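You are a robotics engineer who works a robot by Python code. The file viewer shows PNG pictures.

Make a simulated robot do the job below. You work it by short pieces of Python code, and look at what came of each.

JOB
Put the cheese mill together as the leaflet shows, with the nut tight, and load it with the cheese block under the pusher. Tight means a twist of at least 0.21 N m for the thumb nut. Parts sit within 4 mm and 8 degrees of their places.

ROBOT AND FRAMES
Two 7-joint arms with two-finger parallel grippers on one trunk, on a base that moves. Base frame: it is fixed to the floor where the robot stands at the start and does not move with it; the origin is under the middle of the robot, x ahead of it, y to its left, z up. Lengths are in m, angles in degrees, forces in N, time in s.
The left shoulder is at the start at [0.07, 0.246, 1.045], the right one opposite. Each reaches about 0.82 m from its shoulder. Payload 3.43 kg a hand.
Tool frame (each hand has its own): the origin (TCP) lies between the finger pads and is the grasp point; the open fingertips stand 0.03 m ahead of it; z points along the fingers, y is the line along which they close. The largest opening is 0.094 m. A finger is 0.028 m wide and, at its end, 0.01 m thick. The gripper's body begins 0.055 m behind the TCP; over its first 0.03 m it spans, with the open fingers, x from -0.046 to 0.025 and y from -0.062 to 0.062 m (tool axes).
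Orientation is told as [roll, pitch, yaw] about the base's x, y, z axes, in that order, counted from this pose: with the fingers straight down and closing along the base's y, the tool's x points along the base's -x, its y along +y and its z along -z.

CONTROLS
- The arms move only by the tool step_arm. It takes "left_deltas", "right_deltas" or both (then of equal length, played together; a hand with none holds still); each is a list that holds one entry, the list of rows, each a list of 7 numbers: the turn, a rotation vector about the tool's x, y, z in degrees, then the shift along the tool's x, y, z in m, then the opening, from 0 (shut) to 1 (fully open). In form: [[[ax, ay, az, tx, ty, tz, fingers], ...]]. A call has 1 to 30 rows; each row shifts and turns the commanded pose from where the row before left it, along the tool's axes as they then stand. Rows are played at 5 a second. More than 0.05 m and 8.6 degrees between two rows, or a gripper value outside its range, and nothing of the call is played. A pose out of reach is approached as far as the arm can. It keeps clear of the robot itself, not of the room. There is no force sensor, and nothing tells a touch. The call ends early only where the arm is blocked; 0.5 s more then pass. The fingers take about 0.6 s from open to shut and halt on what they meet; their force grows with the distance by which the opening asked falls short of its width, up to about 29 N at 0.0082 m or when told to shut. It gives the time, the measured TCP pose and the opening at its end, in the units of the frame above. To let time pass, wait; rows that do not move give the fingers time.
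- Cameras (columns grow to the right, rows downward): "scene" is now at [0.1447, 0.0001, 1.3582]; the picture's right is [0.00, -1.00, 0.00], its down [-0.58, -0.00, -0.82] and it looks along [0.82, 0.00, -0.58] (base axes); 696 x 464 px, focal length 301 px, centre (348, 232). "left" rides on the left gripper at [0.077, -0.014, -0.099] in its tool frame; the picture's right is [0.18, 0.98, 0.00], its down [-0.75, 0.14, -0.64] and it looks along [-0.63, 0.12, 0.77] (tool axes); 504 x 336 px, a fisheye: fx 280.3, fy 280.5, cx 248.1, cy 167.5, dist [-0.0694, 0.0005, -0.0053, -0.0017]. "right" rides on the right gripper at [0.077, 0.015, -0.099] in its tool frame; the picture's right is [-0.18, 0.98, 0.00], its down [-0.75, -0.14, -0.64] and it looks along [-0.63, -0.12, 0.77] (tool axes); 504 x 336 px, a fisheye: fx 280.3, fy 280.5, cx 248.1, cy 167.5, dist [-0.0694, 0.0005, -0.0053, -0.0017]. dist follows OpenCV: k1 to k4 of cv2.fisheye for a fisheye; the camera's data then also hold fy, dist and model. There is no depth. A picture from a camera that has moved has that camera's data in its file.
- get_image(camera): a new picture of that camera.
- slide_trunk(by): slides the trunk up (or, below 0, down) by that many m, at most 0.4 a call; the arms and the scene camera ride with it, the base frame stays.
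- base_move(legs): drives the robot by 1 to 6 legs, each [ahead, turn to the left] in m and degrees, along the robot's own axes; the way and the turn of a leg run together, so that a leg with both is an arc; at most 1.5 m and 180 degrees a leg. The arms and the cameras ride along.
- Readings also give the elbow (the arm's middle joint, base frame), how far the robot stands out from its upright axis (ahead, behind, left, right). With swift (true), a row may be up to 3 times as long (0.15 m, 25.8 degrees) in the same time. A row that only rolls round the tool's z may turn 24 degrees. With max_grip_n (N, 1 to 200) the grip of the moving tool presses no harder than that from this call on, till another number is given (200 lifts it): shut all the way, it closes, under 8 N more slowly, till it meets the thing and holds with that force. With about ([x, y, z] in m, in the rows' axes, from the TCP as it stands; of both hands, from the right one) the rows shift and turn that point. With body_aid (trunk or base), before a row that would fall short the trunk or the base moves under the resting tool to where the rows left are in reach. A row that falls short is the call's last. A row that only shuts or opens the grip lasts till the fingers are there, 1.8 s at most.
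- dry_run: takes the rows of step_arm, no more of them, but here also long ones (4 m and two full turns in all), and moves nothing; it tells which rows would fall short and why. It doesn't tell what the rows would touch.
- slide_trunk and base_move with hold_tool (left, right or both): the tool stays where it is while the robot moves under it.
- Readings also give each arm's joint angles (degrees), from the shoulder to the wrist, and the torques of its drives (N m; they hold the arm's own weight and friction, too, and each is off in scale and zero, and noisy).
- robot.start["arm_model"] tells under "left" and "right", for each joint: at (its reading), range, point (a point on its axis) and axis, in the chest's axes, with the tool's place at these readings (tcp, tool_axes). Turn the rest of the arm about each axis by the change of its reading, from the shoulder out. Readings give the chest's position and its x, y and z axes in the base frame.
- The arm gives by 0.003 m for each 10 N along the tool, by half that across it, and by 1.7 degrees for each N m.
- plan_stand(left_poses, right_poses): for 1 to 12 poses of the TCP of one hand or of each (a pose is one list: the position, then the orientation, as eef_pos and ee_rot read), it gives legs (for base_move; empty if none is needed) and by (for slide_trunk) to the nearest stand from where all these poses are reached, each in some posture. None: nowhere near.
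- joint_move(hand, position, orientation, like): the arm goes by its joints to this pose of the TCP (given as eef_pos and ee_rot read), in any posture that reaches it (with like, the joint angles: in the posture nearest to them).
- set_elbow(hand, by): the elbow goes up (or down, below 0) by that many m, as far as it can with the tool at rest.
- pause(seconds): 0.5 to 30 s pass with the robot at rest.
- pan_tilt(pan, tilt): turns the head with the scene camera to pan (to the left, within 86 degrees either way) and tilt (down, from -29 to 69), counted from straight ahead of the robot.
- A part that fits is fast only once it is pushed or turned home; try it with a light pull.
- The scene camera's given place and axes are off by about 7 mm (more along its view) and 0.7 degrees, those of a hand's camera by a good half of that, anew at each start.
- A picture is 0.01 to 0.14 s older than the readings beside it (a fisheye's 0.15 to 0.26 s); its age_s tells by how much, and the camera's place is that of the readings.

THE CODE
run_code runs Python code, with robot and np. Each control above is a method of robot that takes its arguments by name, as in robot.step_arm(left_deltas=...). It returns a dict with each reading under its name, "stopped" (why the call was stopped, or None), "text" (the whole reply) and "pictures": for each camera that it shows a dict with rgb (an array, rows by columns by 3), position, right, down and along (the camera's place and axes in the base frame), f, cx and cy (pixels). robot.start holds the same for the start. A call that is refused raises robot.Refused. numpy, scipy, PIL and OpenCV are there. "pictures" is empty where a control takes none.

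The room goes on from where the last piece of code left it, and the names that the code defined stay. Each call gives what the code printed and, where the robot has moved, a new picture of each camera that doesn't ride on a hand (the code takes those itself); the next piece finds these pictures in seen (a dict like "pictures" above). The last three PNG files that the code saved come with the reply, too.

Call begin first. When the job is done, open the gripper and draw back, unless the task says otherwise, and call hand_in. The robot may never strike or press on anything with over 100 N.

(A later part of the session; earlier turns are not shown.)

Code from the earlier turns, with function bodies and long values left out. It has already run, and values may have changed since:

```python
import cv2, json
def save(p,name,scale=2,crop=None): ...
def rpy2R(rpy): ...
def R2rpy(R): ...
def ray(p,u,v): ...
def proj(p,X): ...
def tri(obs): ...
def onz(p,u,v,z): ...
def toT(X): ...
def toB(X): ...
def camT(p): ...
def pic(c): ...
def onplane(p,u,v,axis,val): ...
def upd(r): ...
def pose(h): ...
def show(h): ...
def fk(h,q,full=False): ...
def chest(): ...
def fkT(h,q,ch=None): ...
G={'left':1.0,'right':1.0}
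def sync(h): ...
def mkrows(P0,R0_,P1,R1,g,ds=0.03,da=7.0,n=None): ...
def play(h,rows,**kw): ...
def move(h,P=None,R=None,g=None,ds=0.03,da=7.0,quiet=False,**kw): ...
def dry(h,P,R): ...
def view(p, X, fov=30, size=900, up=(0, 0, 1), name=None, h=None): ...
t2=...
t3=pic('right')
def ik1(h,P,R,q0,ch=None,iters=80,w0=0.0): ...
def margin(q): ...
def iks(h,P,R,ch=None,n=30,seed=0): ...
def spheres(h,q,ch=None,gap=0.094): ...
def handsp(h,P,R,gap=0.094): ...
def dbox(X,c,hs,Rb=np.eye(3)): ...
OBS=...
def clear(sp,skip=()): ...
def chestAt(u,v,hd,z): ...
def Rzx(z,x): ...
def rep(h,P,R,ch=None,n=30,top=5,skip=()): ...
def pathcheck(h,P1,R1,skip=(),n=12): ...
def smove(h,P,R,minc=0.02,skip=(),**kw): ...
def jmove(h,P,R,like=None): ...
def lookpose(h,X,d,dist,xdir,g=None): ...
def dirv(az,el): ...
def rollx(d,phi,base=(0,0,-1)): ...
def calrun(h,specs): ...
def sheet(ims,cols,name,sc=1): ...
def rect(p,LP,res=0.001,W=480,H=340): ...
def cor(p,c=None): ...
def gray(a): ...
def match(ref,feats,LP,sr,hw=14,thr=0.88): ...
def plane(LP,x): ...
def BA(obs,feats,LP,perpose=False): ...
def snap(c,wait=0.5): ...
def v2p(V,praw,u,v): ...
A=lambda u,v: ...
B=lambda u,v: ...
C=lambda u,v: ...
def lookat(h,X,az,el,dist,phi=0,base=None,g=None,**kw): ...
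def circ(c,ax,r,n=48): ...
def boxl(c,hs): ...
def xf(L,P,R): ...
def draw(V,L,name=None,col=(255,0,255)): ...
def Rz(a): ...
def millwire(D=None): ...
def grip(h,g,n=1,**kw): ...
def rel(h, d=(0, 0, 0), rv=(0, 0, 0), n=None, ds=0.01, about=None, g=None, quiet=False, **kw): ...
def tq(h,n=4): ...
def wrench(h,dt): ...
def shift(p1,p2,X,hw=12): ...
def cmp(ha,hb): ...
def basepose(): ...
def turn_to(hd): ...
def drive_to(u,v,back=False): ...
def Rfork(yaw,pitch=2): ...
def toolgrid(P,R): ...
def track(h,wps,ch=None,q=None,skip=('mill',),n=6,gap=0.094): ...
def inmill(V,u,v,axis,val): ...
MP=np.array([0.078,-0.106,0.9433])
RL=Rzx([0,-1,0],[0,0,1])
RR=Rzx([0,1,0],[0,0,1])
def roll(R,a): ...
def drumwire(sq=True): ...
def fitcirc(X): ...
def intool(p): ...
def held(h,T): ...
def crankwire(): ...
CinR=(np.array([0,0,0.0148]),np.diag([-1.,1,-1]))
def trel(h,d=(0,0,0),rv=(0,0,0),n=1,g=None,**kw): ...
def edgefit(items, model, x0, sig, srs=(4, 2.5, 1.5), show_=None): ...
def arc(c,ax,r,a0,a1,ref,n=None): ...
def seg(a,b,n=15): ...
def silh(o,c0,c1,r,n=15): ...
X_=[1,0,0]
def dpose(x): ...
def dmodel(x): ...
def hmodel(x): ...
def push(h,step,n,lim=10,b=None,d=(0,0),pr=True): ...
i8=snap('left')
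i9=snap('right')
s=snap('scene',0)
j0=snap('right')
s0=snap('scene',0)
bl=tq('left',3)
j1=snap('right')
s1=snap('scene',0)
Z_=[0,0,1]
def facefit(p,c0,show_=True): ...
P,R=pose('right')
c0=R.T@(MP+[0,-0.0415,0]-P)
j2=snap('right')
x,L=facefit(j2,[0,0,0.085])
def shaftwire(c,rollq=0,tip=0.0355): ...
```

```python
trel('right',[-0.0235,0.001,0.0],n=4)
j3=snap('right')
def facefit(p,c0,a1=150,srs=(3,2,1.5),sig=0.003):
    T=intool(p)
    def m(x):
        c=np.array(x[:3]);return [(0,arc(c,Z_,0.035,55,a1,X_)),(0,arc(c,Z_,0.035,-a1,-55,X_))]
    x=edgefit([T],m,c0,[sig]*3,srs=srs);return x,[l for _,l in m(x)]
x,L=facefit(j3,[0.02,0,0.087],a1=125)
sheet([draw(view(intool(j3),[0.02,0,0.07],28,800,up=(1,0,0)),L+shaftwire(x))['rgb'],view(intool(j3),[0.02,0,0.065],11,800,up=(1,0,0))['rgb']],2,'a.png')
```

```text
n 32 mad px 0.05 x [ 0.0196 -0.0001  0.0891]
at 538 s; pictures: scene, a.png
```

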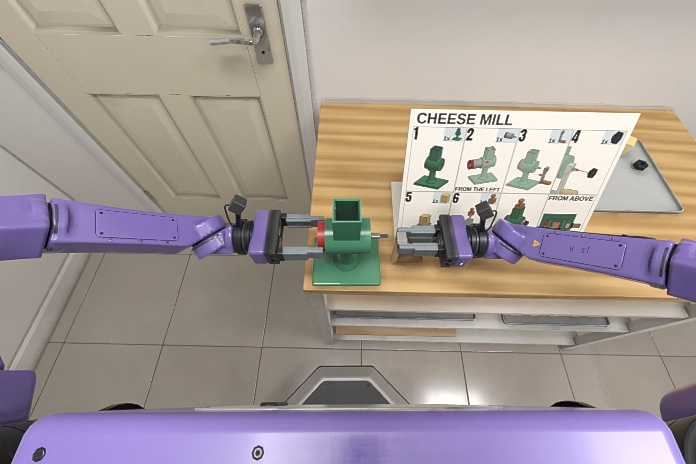

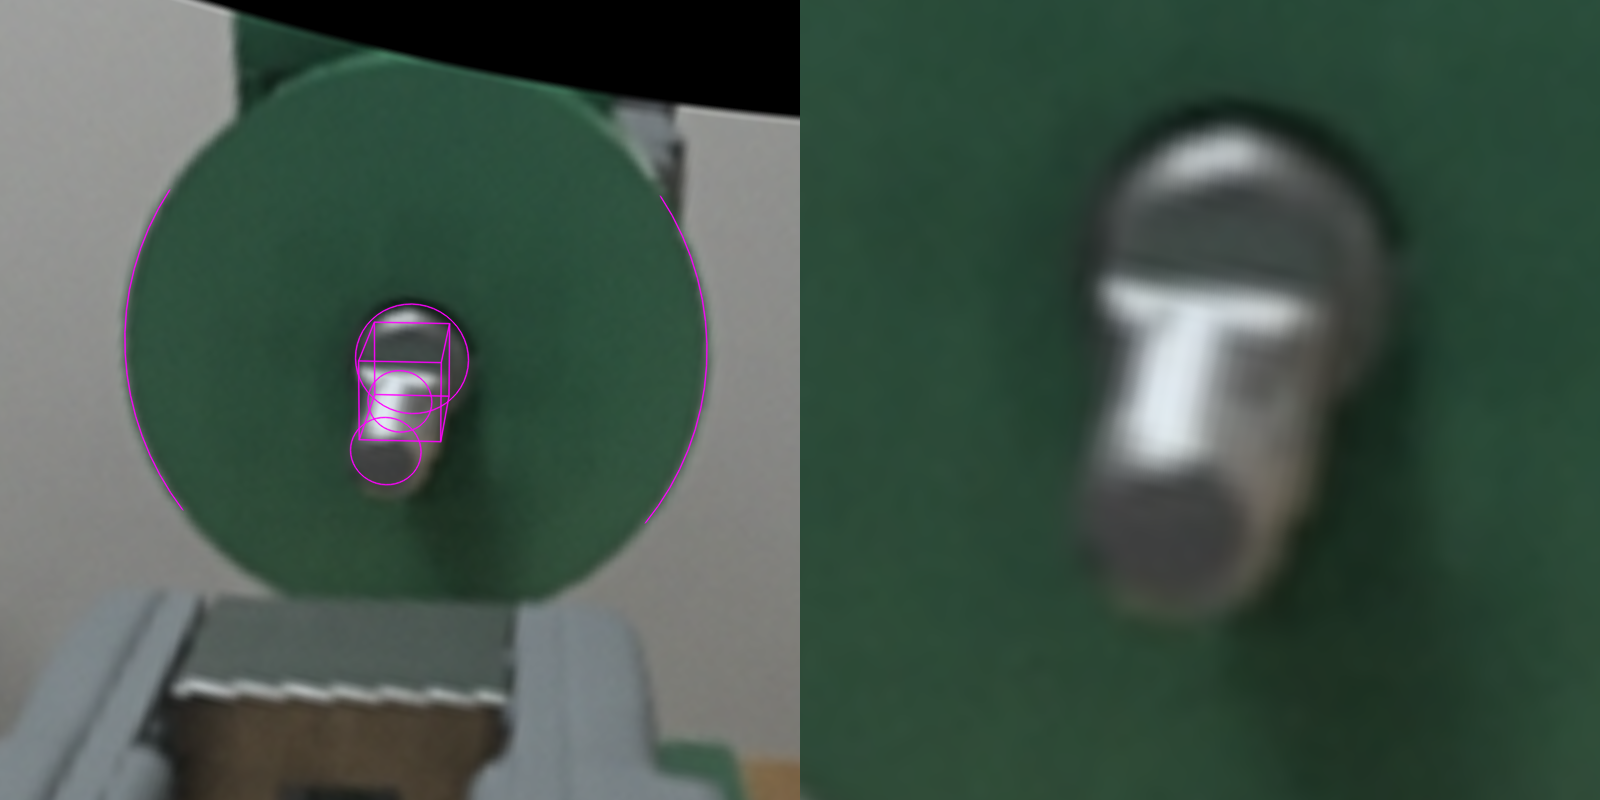

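```python
trel('right',[0.0191,0.0001,0.0],n=4)
trel('right',[0,0,0.012],rv=[0,0,2.5],n=3)
j4=snap('right');x,L=facefit(j4,[0.0005,0,0.077],a1=95)
br=tq('right',3)
k,ok=push('right',0.004,5,b=br,lim=5)
j5=snap('right');x,L=facefit(j5,[0.0005,0,0.057],a1=85)
s=snap('scene',0)
sheet([draw(view(intool(j5),[0.0,0,0.03],40,700,up=(1,0,0)),L+shaftwire(x))['rgb'],view(s,MP+[0,-0.05,0],18,700)['rgb']],2,'a.png')
```

```text
n 20 mad px 0.08 x [ 0.0009 -0.0003  0.077 ]
0 F tool [ 0.3 -0.2 -0.3] M [-0.03 -0.07 -0.02] P [ 0.0764 -0.2178  0.9439]
1 F tool [-0.8  0.4  0.7] M [ 0.1   0.13 -0.01] P [ 0.0768 -0.2131  0.9451]
2 F tool [ 0.9 -0.6 -0.6] M [-0.06 -0.16  0.01] P [ 0.077  -0.2103  0.9438]
3 F tool [-1.1  0.8  0.9] M [ 0.17  0.19 -0.  ] P [ 0.076  -0.2055  0.9442]
4 F tool [ 0.6 -1.1  0.8] M [ 0.04 -0.02 -0.01] P [ 0.0759 -0.2019  0.9449]
n 14 mad px 0.09 x [0.0005 0.0004 0.0565]
at 549 s; pictures: scene, a.png
```

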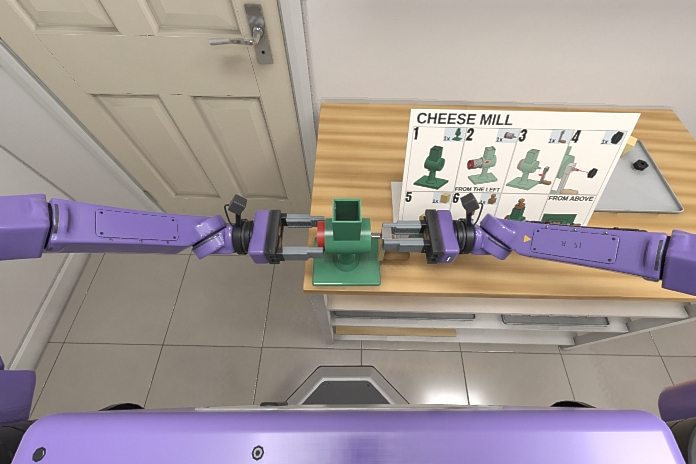

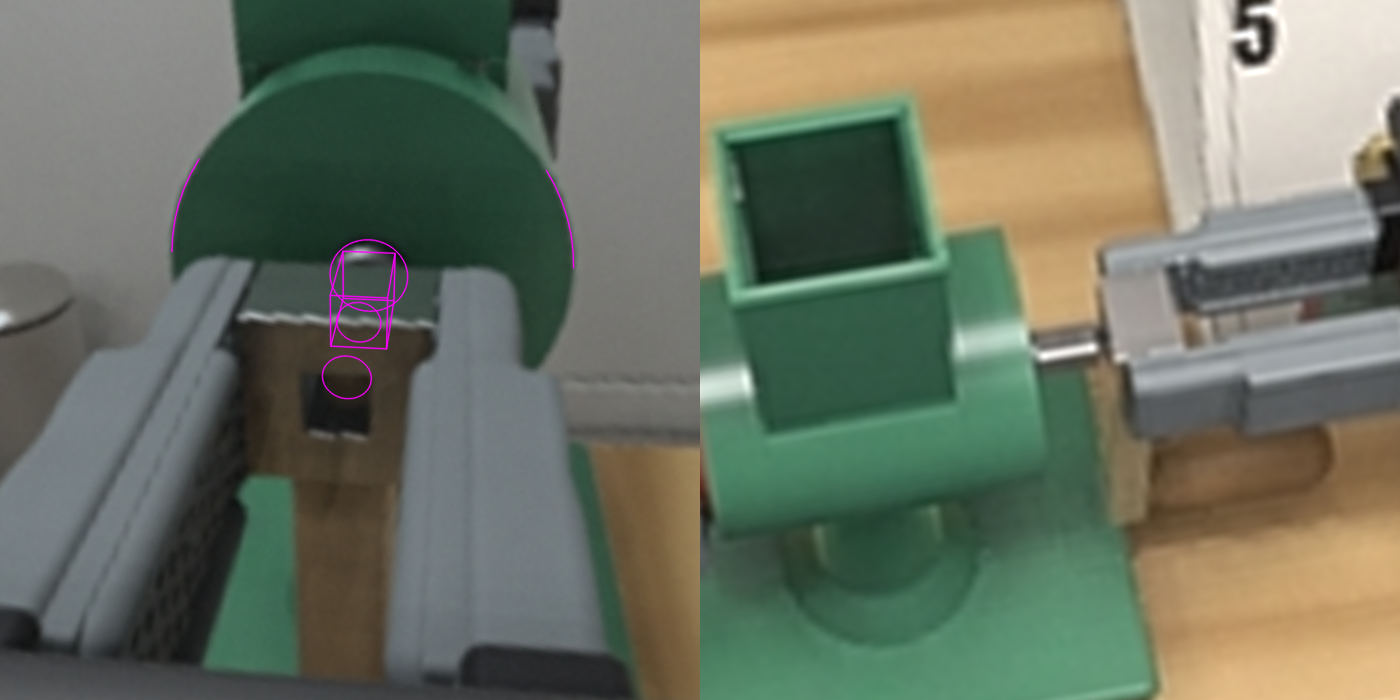

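```python
k,ok=push('right',0.002,14,b=br,lim=6)
j6=snap('right');x,L=facefit(j6,[0.0005,0,0.0565-0.002*(k-2)],a1=75)
s=snap('scene',0)
sheet([draw(view(intool(j6),[0.0,0,0.02],40,700,up=(1,0,0)),L)['rgb'],view(s,MP+[0,-0.05,0],18,700)['rgb']],2,'a.png')
```

```text
0 F tool [-0.2  0.   0.6] M [0.08 0.09 0.  ] P [ 0.076  -0.1997  0.9435]
1 F tool [ 0.4 -1.9  0.8] M [-0.   -0.21  0.03] P [ 0.0765 -0.1988  0.9438]
2 F tool [-2.  -0.2  5.4] M [ 0.03 -0.   -0.01] P [ 0.0767 -0.1986  0.9438]
3 F tool [-1.4 -1.9  7.1] M [-0.11 -0.29 -0.03] P [ 0.0767 -0.1982  0.9438]
limit
n 10 mad px 0.09 x [ 0.0004 -0.0002  0.0523]
at 554 s; pictures: scene, a.png
```

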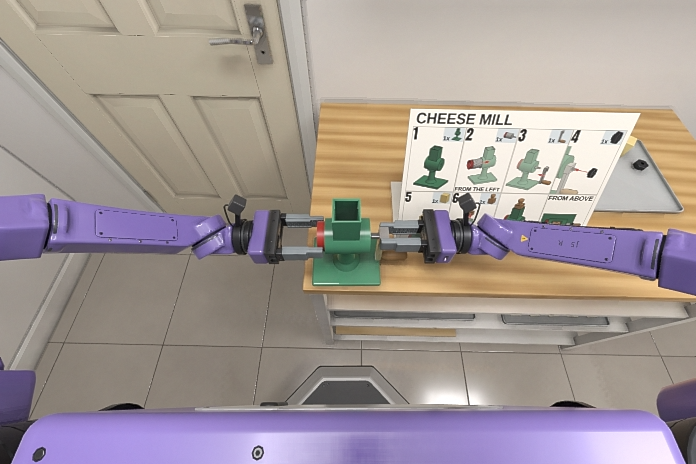

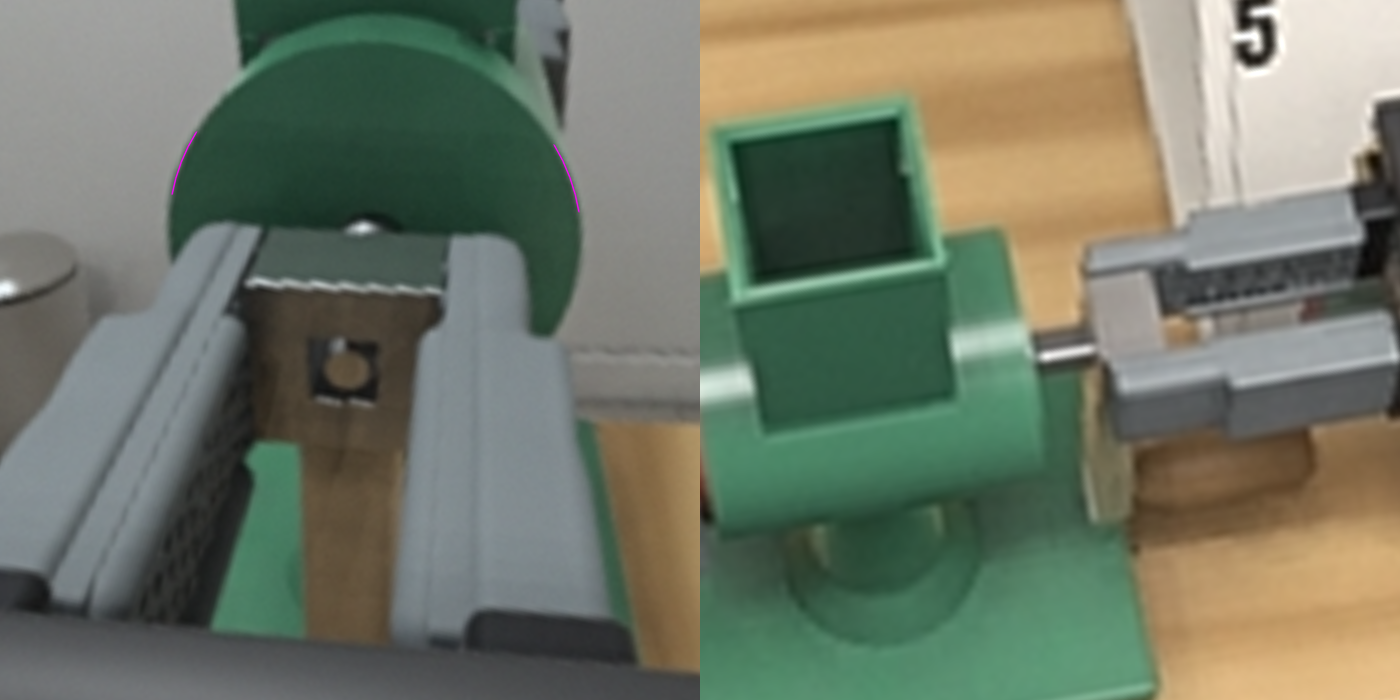

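```python
def ortho(p,z,c=(0,0),half=0.01,size=700,name=None):
    # picture mapped on the tool plane at depth z: up = tool +x, right = tool +y
    T=intool(p);a=np.linspace(-half,half,size);yy,xx=np.meshgrid(a+c[1],-a+c[0])
    m=proj(T,np.c_[xx.ravel(),yy.ravel(),np.full(xx.size,z)]).reshape(size,size,2).astype(np.float32)
    im=cv2.remap(np.ascontiguousarray(p['rgb']).astype(np.uint8),m[...,0],m[...,1],cv2.INTER_CUBIC)
    im=np.clip((im.astype(float)/255)**0.6*300,0,255).astype(np.uint8)
    for k in np.arange(-half,half+1e-9,0.005):
        j=int(round((k+half)/(2*half)*(size-1)));im[j,::6]=(255,0,255);im[::6,j]=(255,0,255)
    return im
sheet([ortho(j5,0.0148),ortho(j6,0.0148)],2,'a.png')
```

```text
at 554 s; pictures: a.png
```

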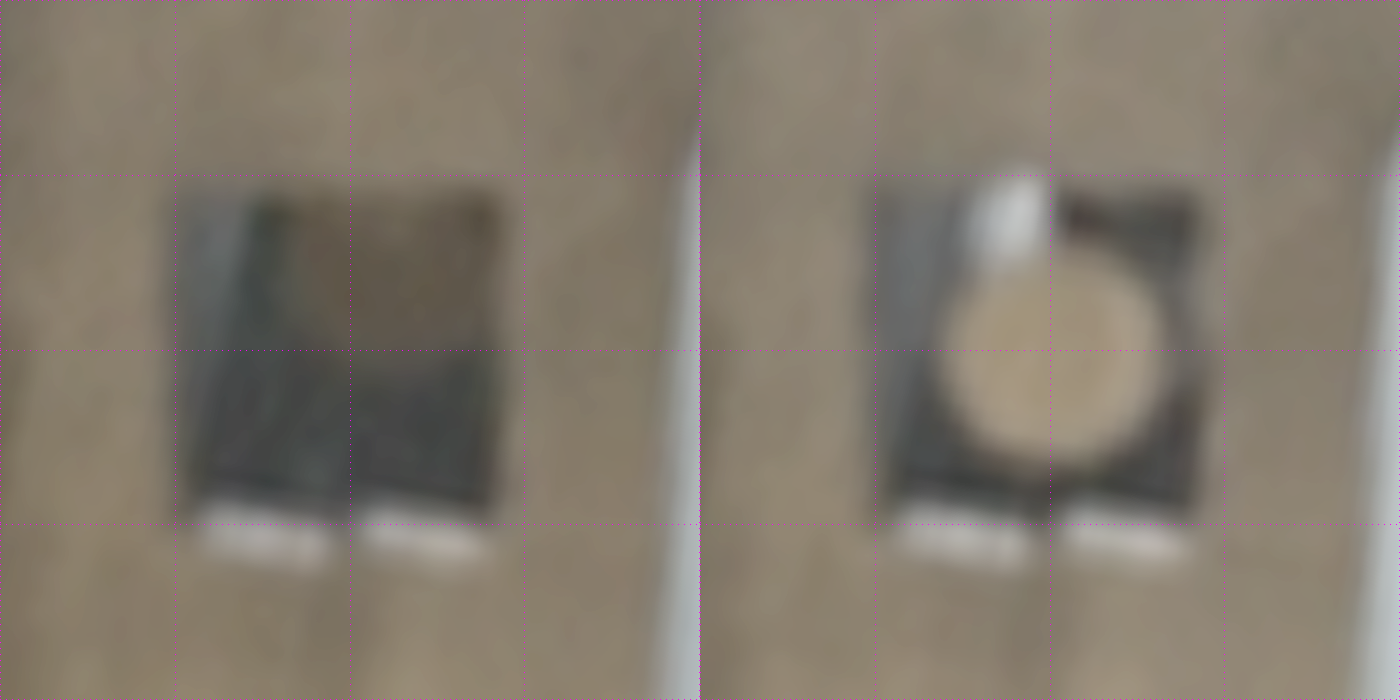

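```python
trel('right',[0,0,-0.005],n=2)
trel('right',[0,0.0005,0],n=2)
j7=snap('right')
k,ok=push('right',0.0015,6,b=br,lim=4.5)
j8=snap('right')
sheet([ortho(j7,0.0148),ortho(j8,0.0148)],2,'a.png')
```

```text
0 F tool [-0.5  0.1  1.2] M [ 0.11 -0.03  0.  ] P [ 0.0764 -0.1989  0.9437]
1 F tool [-0.  -2.1 -0.3] M [-0.09 -0.11  0.02] P [ 0.077  -0.1967  0.9431]
2 F tool [-1.2 -0.2  0.5] M [-0.07 -0.09 -0.02] P [ 0.0765 -0.1945  0.9443]
3 F tool [1.6 1.2 1.2] M [ 0.18 -0.07  0.01] P [ 0.0774 -0.1929  0.9449]
4 F tool [-0.5 -1.5  0.3] M [ 0.05 -0.05 -0.  ] P [ 0.0768 -0.1912  0.9447]
5 F tool [-2.5 -2.4  1.6] M [ 0.07  0.05 -0.03] P [ 0.077  -0.1908  0.9448]
at 564 s; pictures: scene, a.png
```

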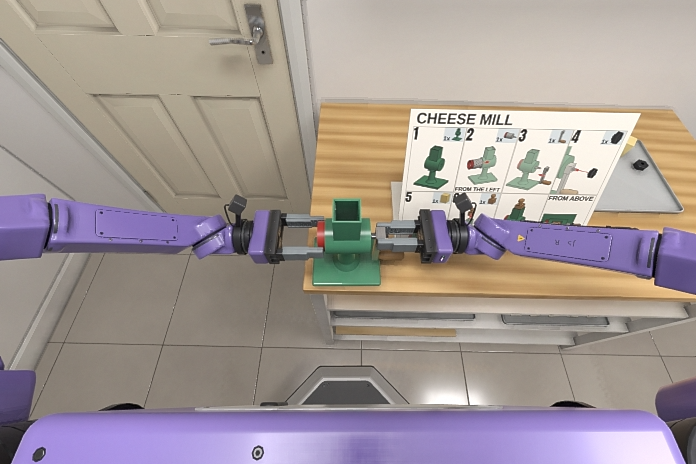

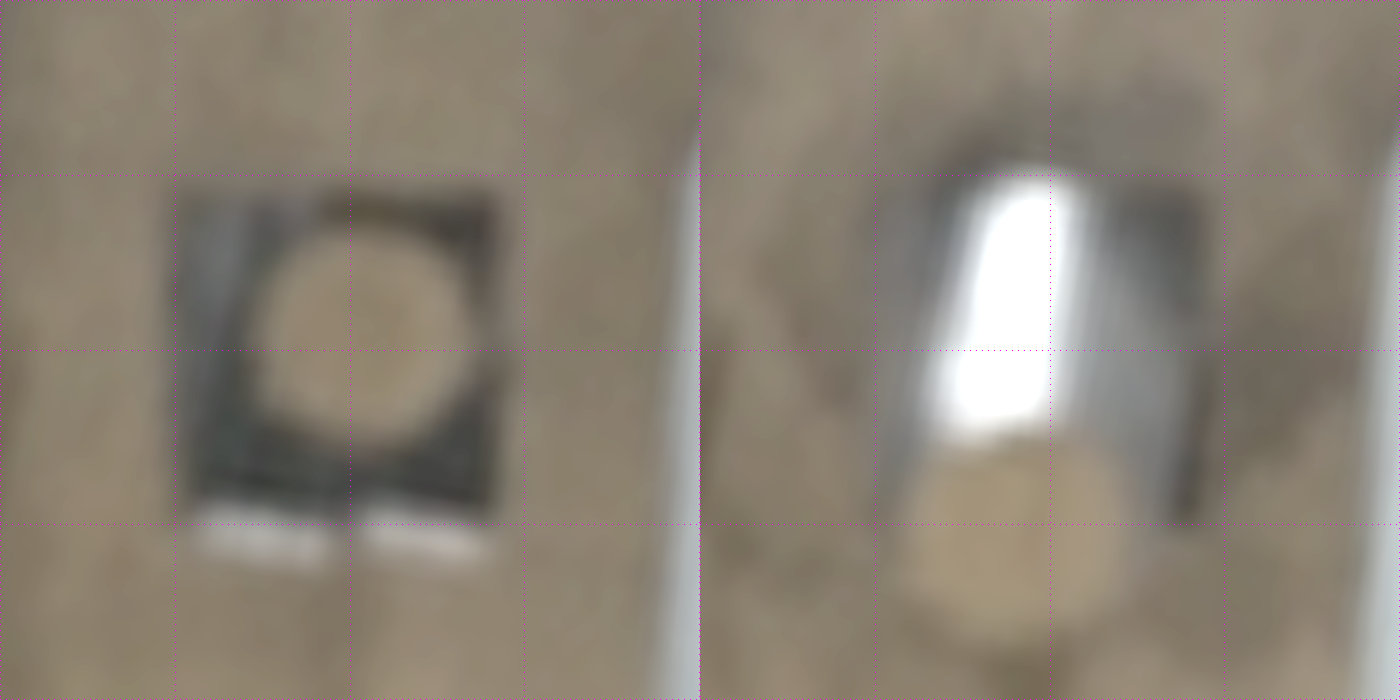

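```python
k,ok=push('right',0.002,10,b=br,lim=8)
j9=snap('right');s=snap('scene',0)
sheet([view(intool(j9),[0.0,0,0.015],35,700,up=(1,0,0))['rgb'],view(s,MP+[0,-0.02,0],20,700)['rgb']],2,'a.png')
print(wrench('left',tq('left',2)-bl),pose('left')[0])
```

```text
0 F tool [-2.9 -2.   2.7] M [ 0.14  0.07 -0.03] P [ 0.0769 -0.1879  0.9435]
1 F tool [-2.3 -2.4  2.2] M [ 0.07 -0.1  -0.04] P [ 0.076  -0.1868  0.9437]
2 F tool [-2.4 -1.8  2.2] M [ 0.18 -0.12 -0.  ] P [ 0.0755 -0.1857  0.9448]
3 F tool [-2.8 -1.5  2.6] M [ 0.19  0.08 -0.05] P [ 0.076  -0.1832  0.9437]
4 F tool [-2.2 -2.6  4.7] M [ 0.03 -0.19 -0.03] P [ 0.0766 -0.1833  0.9445]
5 F tool [-1.9 -2.6  7.2] M [-0.03 -0.31 -0.  ] P [ 0.0766 -0.1827  0.9445]
6 F tool [-3.4 -1.4 12.4] M [ 0.07 -0.18 -0.01] P [ 0.0776 -0.1811  0.9444]
limit
[-1.8844 -7.4893 -1.7821  0.0073  0.0157  0.084 ] [ 0.0758 -0.0276  0.9413]
at 573 s; pictures: scene, a.png
```

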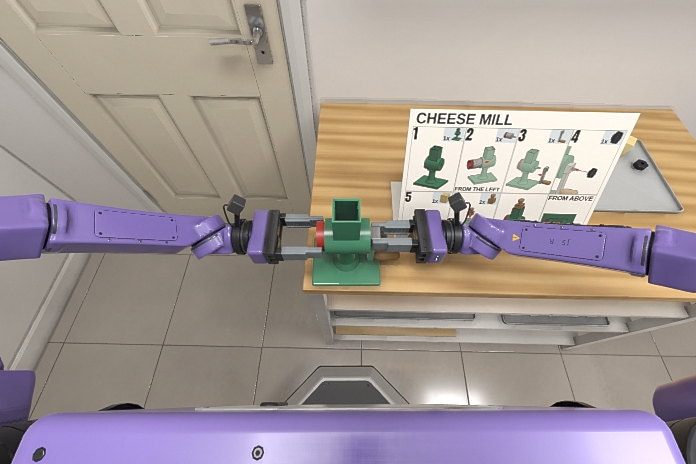

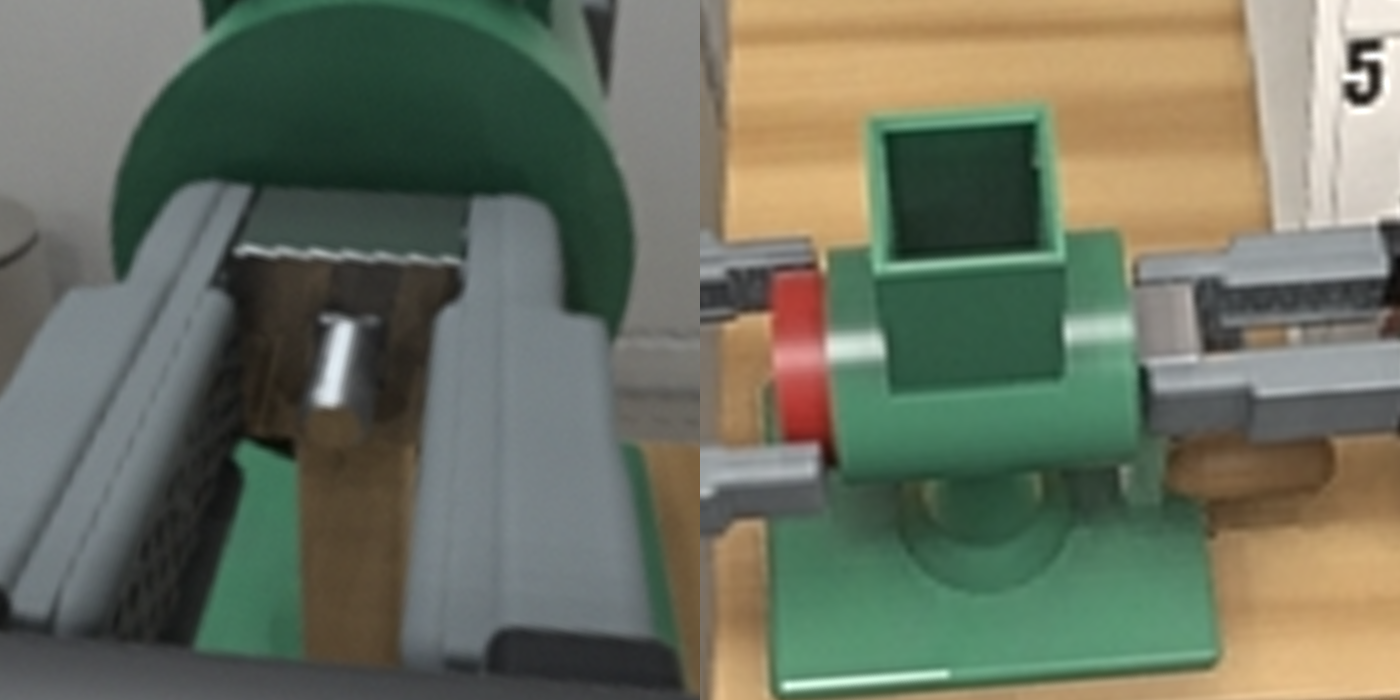

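```python
trel('right',[0,0,-0.005],n=3)
print(wrench('right',tq('right',2)-br))
grip('right',0.5,n=3)
trel('right',[0,0,-0.05],n=6)
n1=snap('right');s=snap('scene',0)
x,L=facefit(n1,[0.0005,0,0.085],a1=125)
sheet([draw(view(intool(n1),[-0.015,0,0.06],40,800,up=(1,0,0)),L+shaftwire(x,tip=0.037))['rgb'],view(s,MP+[0,-0.02,0],20,800)['rgb']],2,'a.png')
```

```text
[-2.3506  1.8567 -2.2405 -0.0751 -0.0126  0.1545]
right gap 0.0474
n 30 mad px 0.06 x [0.0005 0.0004 0.0868]
at 578 s; pictures: scene, a.png
```

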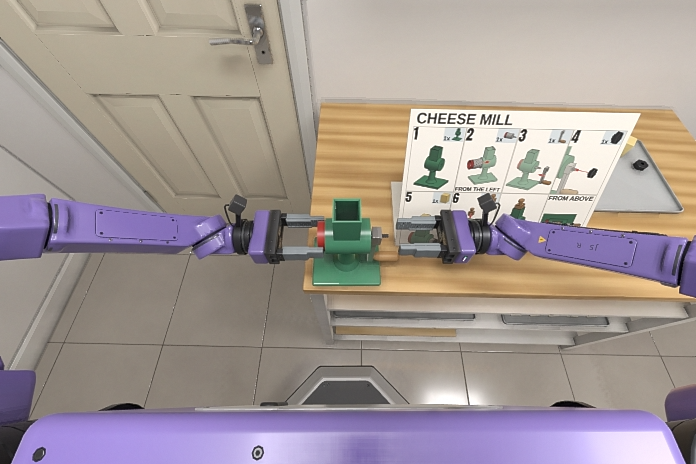

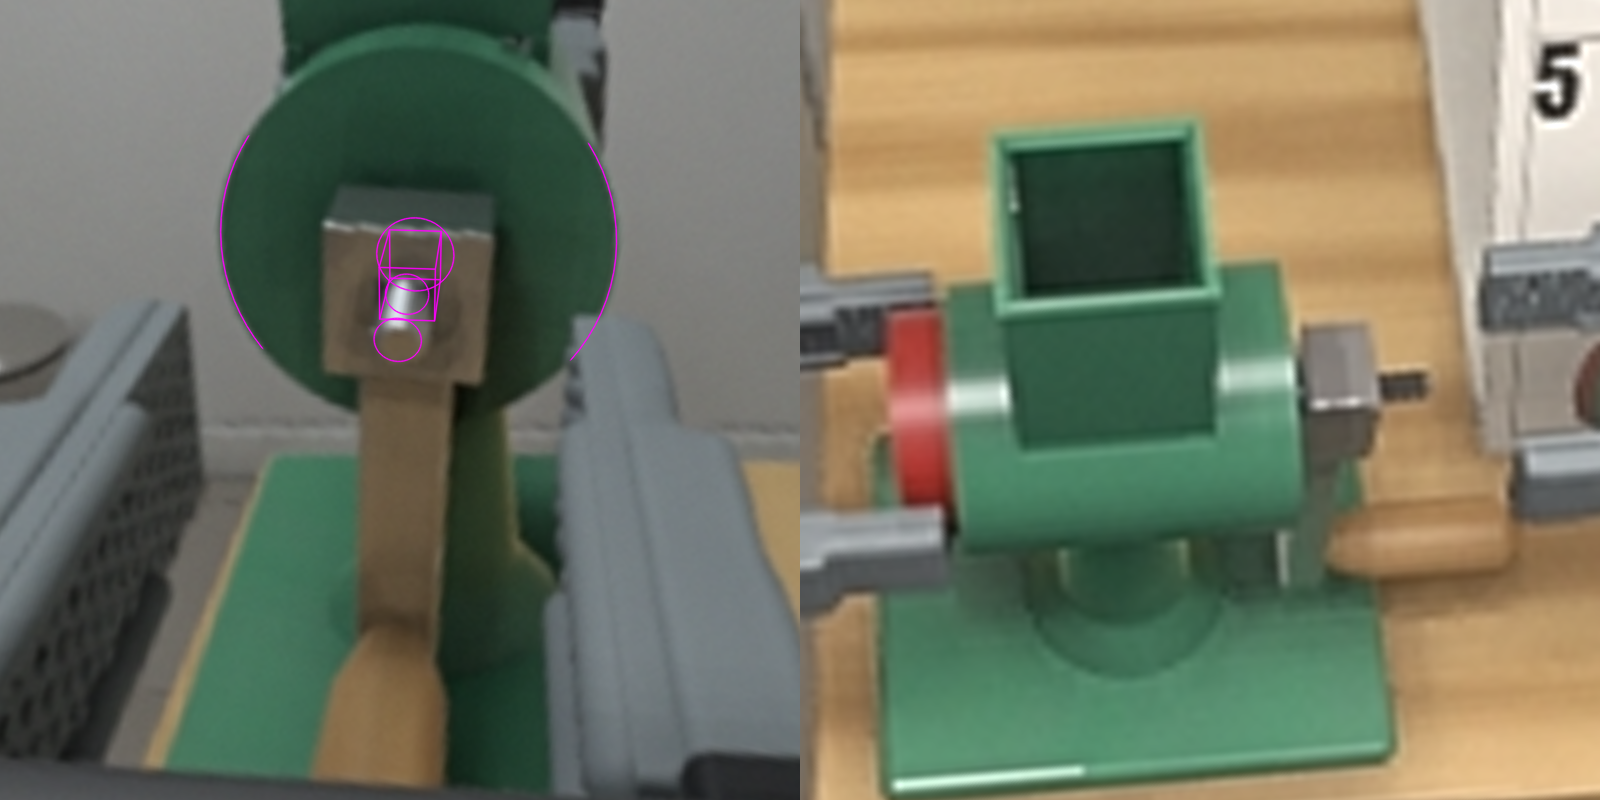

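```python
grip('left',0.8,n=3)
trel('left',[0,0,-0.06],n=6)
trel('right',[0.01,-0.01,-0.05],n=4)
s=snap('scene');view(s,MP+[0,-0.02,0],24,900,h=600,name='s.png')
OBS['crank']=(MP+[0,-0.08,-0.04],np.array([0.015,0.04,0.055]),np.eye(3))
smove('left',[0.06,0.07,1.14],RL,skip=())
smove('right',[0.06,-0.27,1.14],RR,minc=0.012)
upd(robot.base_move(legs=[[-0.35,0]]))
drive_to(-0.68,-0.68);turn_to(0);drive_to(-0.28,-0.68);turn_to(0)
upd(robot.pan_tilt(pan=-10,tilt=50));print(basepose(),chest()[0]);show('left');show('right')
```

```text
left gap 0.0754
path {'leaf': 0.213, 'table': 0.128, 'wall': 0.489, 'shelf': 0.33, 'mill': 0.059, 'door': 0.44, 'strut': 0.315, 'crank': 0.15} margin 15 [155.  80.  11. 123.  30. -65.  87.]
left at [0.0579 0.0696 1.1396] err [-0.0021 -0.0004 -0.0004] [-0.  -0.2  0.5] gap 0.0754 q [156.9, 81.6, 11.0, 124.0, 27.6, -63.9, 89.2]
path {'leaf': 0.035, 'table': 0.093, 'wall': 0.497, 'shelf': 0.29, 'mill': 0.096, 'door': 0.6, 'strut': 0.092, 'crank': 0.027} margin 20 [108.  87.  62. 124.  19. -62.  96.]
right at [ 0.0591 -0.2692  1.1382] err [-0.0009  0.0008 -0.0018] [ 0.4 -0.1  0.1] gap 0.0474 q [110.3, 86.9, 59.6, 124.5, 19.1, -61.7, 94.9]
base [ -0.672  -0.677 -88.7  ]
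base [-0.274 -0.681 -0.9  ]
(np.float64(-0.28315588918819073), np.float64(-0.6777554296485164), 0.30000000000001137) [-0.2825 -0.6794  1.192 ]
left P [ 0.1132 -0.505   1.1409] rpy [-124.6   89.8  -34.1] gap 0.0754 q [156.6, 81.5, 11.1, 123.9, 27.8, -64.1, 89.0] elb [-0.166  -0.146   1.2247]
right P [ 0.1128 -0.8431  1.1384] rpy [166.7  89.6  76.7] gap 0.0474 q [110.4, 86.8, 59.5, 124.4, 19.2, -61.7, 94.9] elb [-0.1653 -1.2134  1.1931]
at 607 s; pictures: scene, s.png
```

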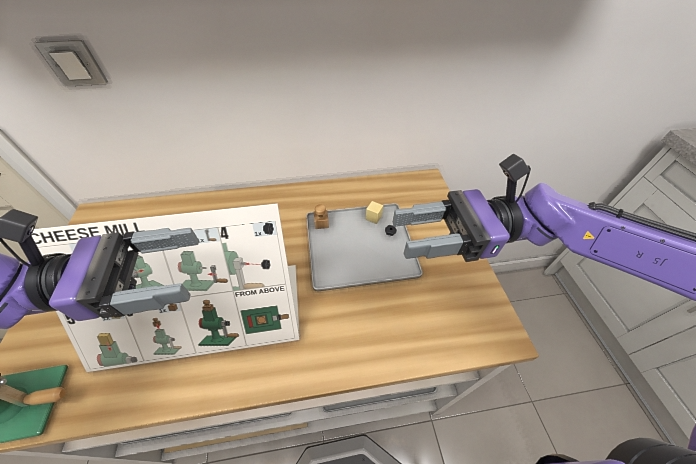

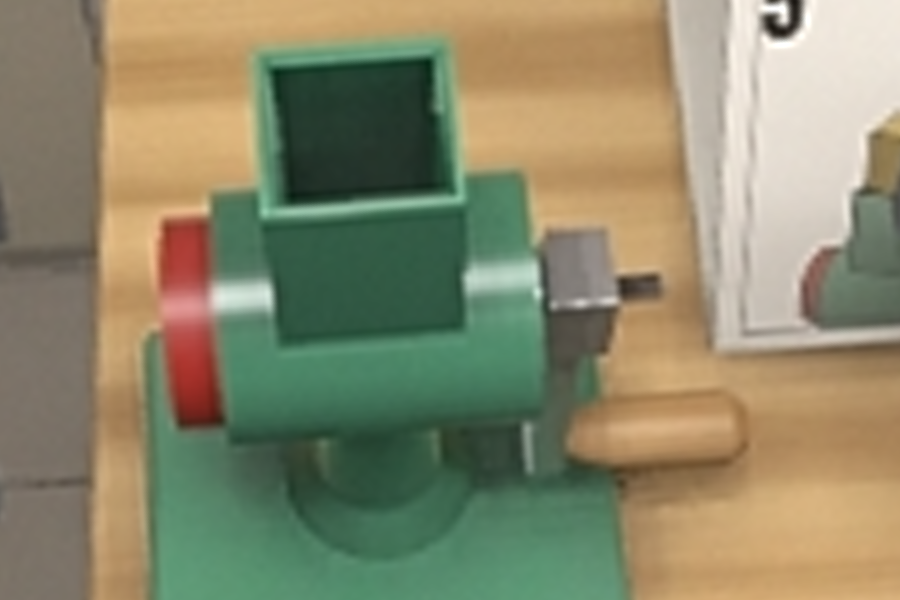

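```python
NP=np.array([0.361,-0.9076,0.8393])
smove('right',[0.18,-0.88,1.10],Rzx([0.2,0.8,-0.4],[-0.6,0.3,0.6]),g=0.8)
smove('right',[0.25,-0.90,1.02],rpy2R([0,-20,20]))
smove('right',[0.335,-0.905,0.885],rpy2R([0,-40,0]),minc=0.01)
n2=snap('right')
smove('right',NP+[0,0,0.07],rpy2R([0,0,0]))
n3=snap('right')
def bright(V): W=dict(V);W['rgb']=np.clip((V['rgb']/255.)**0.5*330-40,0,255).astype(np.uint8);return W
Vn2=bright(view(n2,NP-[0,0,0.008],22,800));Vn3=bright(view(n3,NP-[0,0,0.005],20,800))
sheet([Vn2['rgb'],Vn3['rgb']],2,'a.png')
```

```text
path {'leaf': 0.205, 'table': 0.24, 'wall': 0.395, 'shelf': 0.224, 'mill': 0.671, 'door': 1.024, 'strut': 0.284, 'crank': 0.613} margin 21 [115.  84.  62. 119. -18. -53.  79.]
right at [ 0.18   -0.881   1.1001] err [-0.     -0.001   0.0001] [-0.2 -0.1  0.1] gap 0.0754 q [116.7, 84.1, 60.8, 119.1, -18.6, -53.1, 79.0]
path {'leaf': 0.191, 'table': 0.17, 'wall': 0.343, 'shelf': 0.157, 'mill': 0.692, 'door': 1.007, 'strut': 0.272, 'crank': 0.63} margin 28 [119.  57.  58. 112. -70. -71.  53.]
right at [ 0.251 -0.899  1.02 ] err [0.001 0.001 0.   ] [-0.1 -0.   0.1] gap 0.0754 q [118.2, 56.8, 58.6, 112.0, -70.0, -71.7, 53.8]
path {'leaf': 0.192, 'table': 0.037, 'wall': 0.268, 'shelf': 0.183, 'mill': 0.698, 'door': 0.987, 'strut': 0.274, 'crank': 0.633} margin 33 [  96.   46.   56.   98. -124.  -50.   96.]
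right at [ 0.3325 -0.9079  0.8824] err [-0.0025 -0.0029 -0.0026] [ 0.2  0.3 -0.1] gap 0.0754 q [95.2, 45.6, 55.6, 98.1, -125.2, -49.7, 96.3]
path {'leaf': 0.203, 'table': 0.036, 'wall': 0.209, 'shelf': 0.186, 'mill': 0.704, 'door': 0.971, 'strut': 0.277, 'crank': 0.638} margin 46 [ 93.  25.  63.  55. -48. -84.  50.]
right at [ 0.3622 -0.9069  0.9125] err [0.0012 0.0007 0.0032] [ 0.2 -0.1  0. ] gap 0.0754 q [93.7, 25.1, 62.4, 55.4, -47.4, -83.8, 50.8]
at 617 s; pictures: scene, a.png
```

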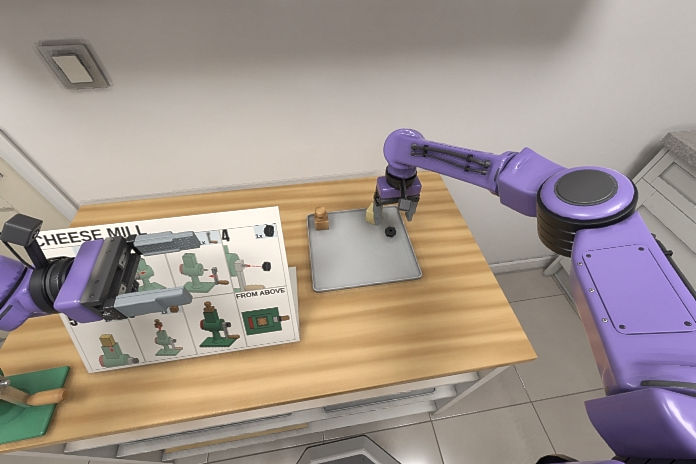

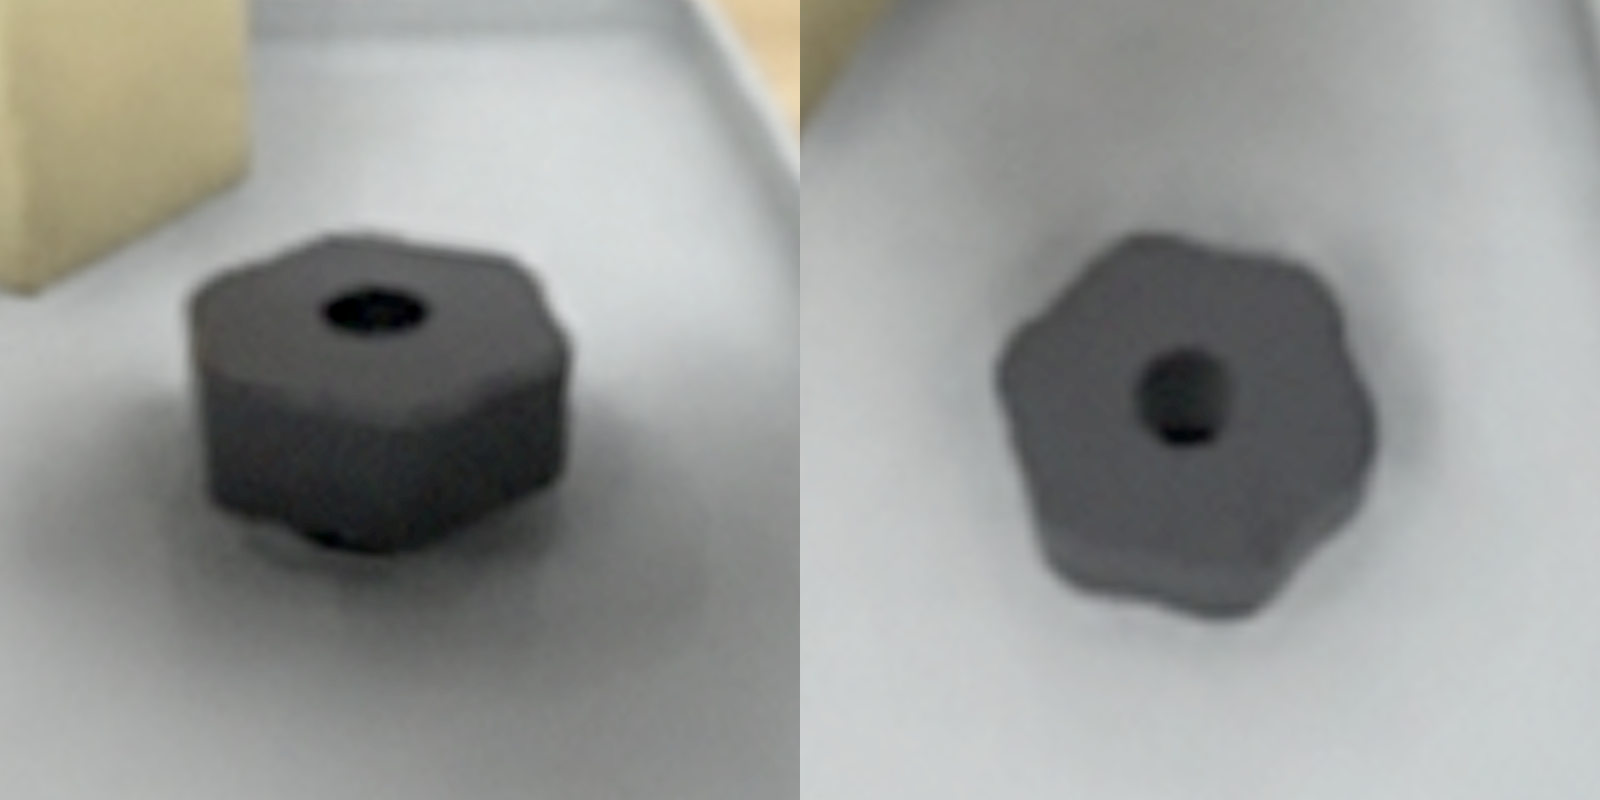

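```python
Va=view(t2,[0.19,-0.53,0.97],80,1200,h=1000);Vb=view(t3,[0.16,-0.53,0.915],75,1200,h=700)
def zoomat(p,V,u,v,fov): o,d=ray(V,u,v);return bright(view(p,o+d*0.2,fov,600))['rgb']
sheet([zoomat(t2,Va,790,455,13),zoomat(t2,Va,860,228,10),zoomat(t3,Vb,855,513,11),zoomat(t3,Vb,485,510,10)],2,'a.png')
print('hole',tri([(Vn2,374,311),(Vn3,384,396)]))
zt=tri([(Vn2,374,311),(Vn3,384,396)])[0][2]
H=onz(Vn3,384,396,zt)
for a_ in[(345,233),(510,268),(578,425),(198,365)]:
    e=onz(Vn3,*a_,zt)-H;print(np.hypot(e[0],e[1]),np.degrees(np.arctan2(e[1],e[0])))
print(np.linalg.norm(onz(Vn3,335,396,zt)-onz(Vn3,433,396,zt)))
f_=onz(Vn2,390,415,zt);print(f_,onplane(Vn2,385,552,0,f_[0]))
```

```text
hole (array([ 0.3592, -0.9057,  0.8404]), [0.0002, 0.0002])
0.014831861320012263 0.4803238607089804
0.01527457107901447 -54.511117197419445
0.015650867269009747 -111.32809707532913
0.01521220583991815 67.64189179394128
0.007842154413602115
[ 0.3435 -0.9052  0.8404] [ 0.3435 -0.9048  0.8287]
at 617 s; pictures: a.png
```

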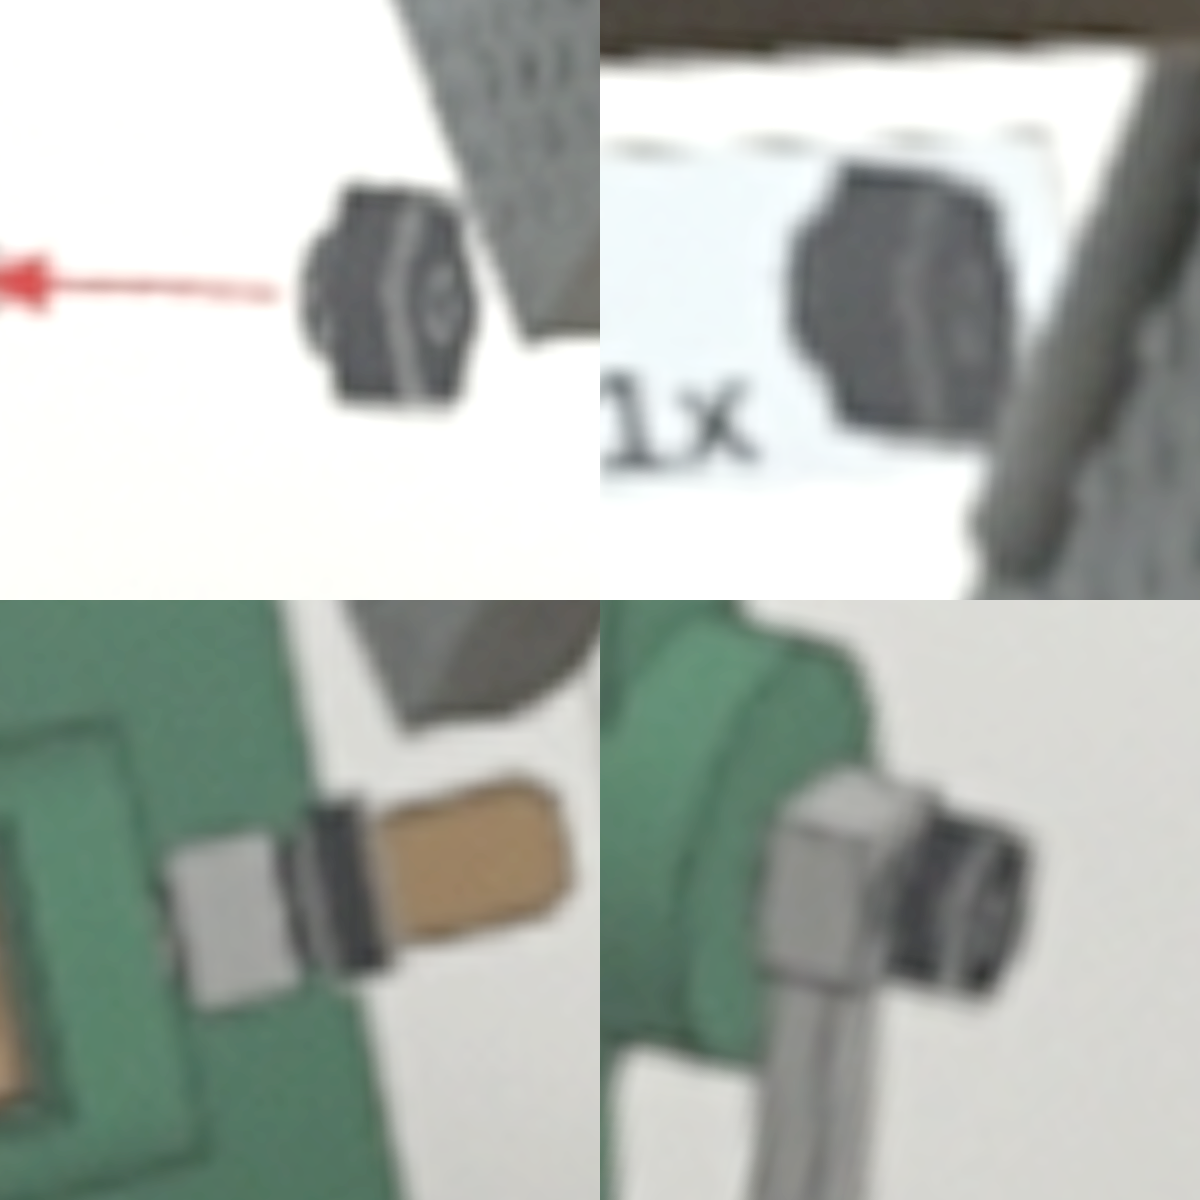

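```python
NP=np.array([0.3592,-0.9057,0.8402]);Rn=rpy2R([0,0,6])
G['right']=0.46
move('right',NP+[0,0,0.04],Rn,ds=0.015)
n4=snap('right')
sheet([ortho(n4,0.040,half=0.02)],1,'a.png')
```

```text
right at [ 0.3581 -0.9038  0.8795] err [-0.0011  0.0019 -0.0007] [ 0.1  0.1 -0.2] gap 0.0433 q [90.4, 24.0, 61.9, 53.7, -49.3, -80.4, 43.4]
at 619 s; pictures: scene, a.png
```

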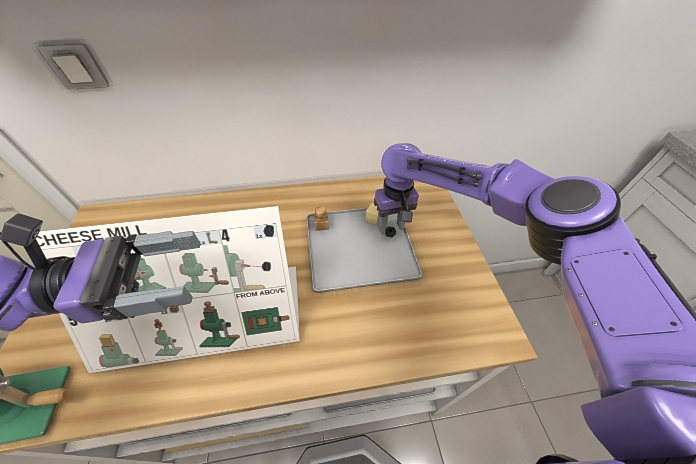

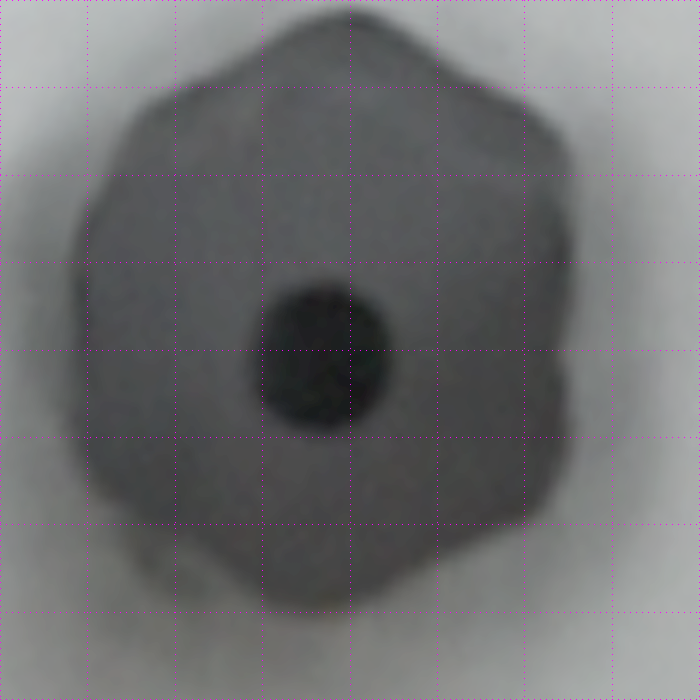

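```python
trel('right',[-0.0004,-0.0016,0.0232],n=4)
n5=snap('right');show('right')
grip('right',0.0)
rel('right',[0,0,0.02],ds=0.007);rel('right',[-0.02,0,0.07],ds=0.02)
n6=snap('right')
sheet([ortho(n5,0.0165,half=0.02),ortho(n6,0.0165,half=0.02)],2,'a.png')
```

```text
right P [ 0.3588 -0.9067  0.8574] rpy [0.1 0.2 5.8] gap 0.0433 q [86.9, 22.9, 63.2, 50.6, -51.1, -79.0, 41.6] elb [ 0.0661 -1.0143  1.1724]
right gap 0.027
right moved [ 0.5172  1.0874 18.7   ] mm; at [ 0.3595 -0.9054  0.876 ] gap 0.027
right moved [-21.2488  -0.1289  71.6   ] mm; at [ 0.3383 -0.9056  0.9476] gap 0.027
at 624 s; pictures: scene, a.png
```

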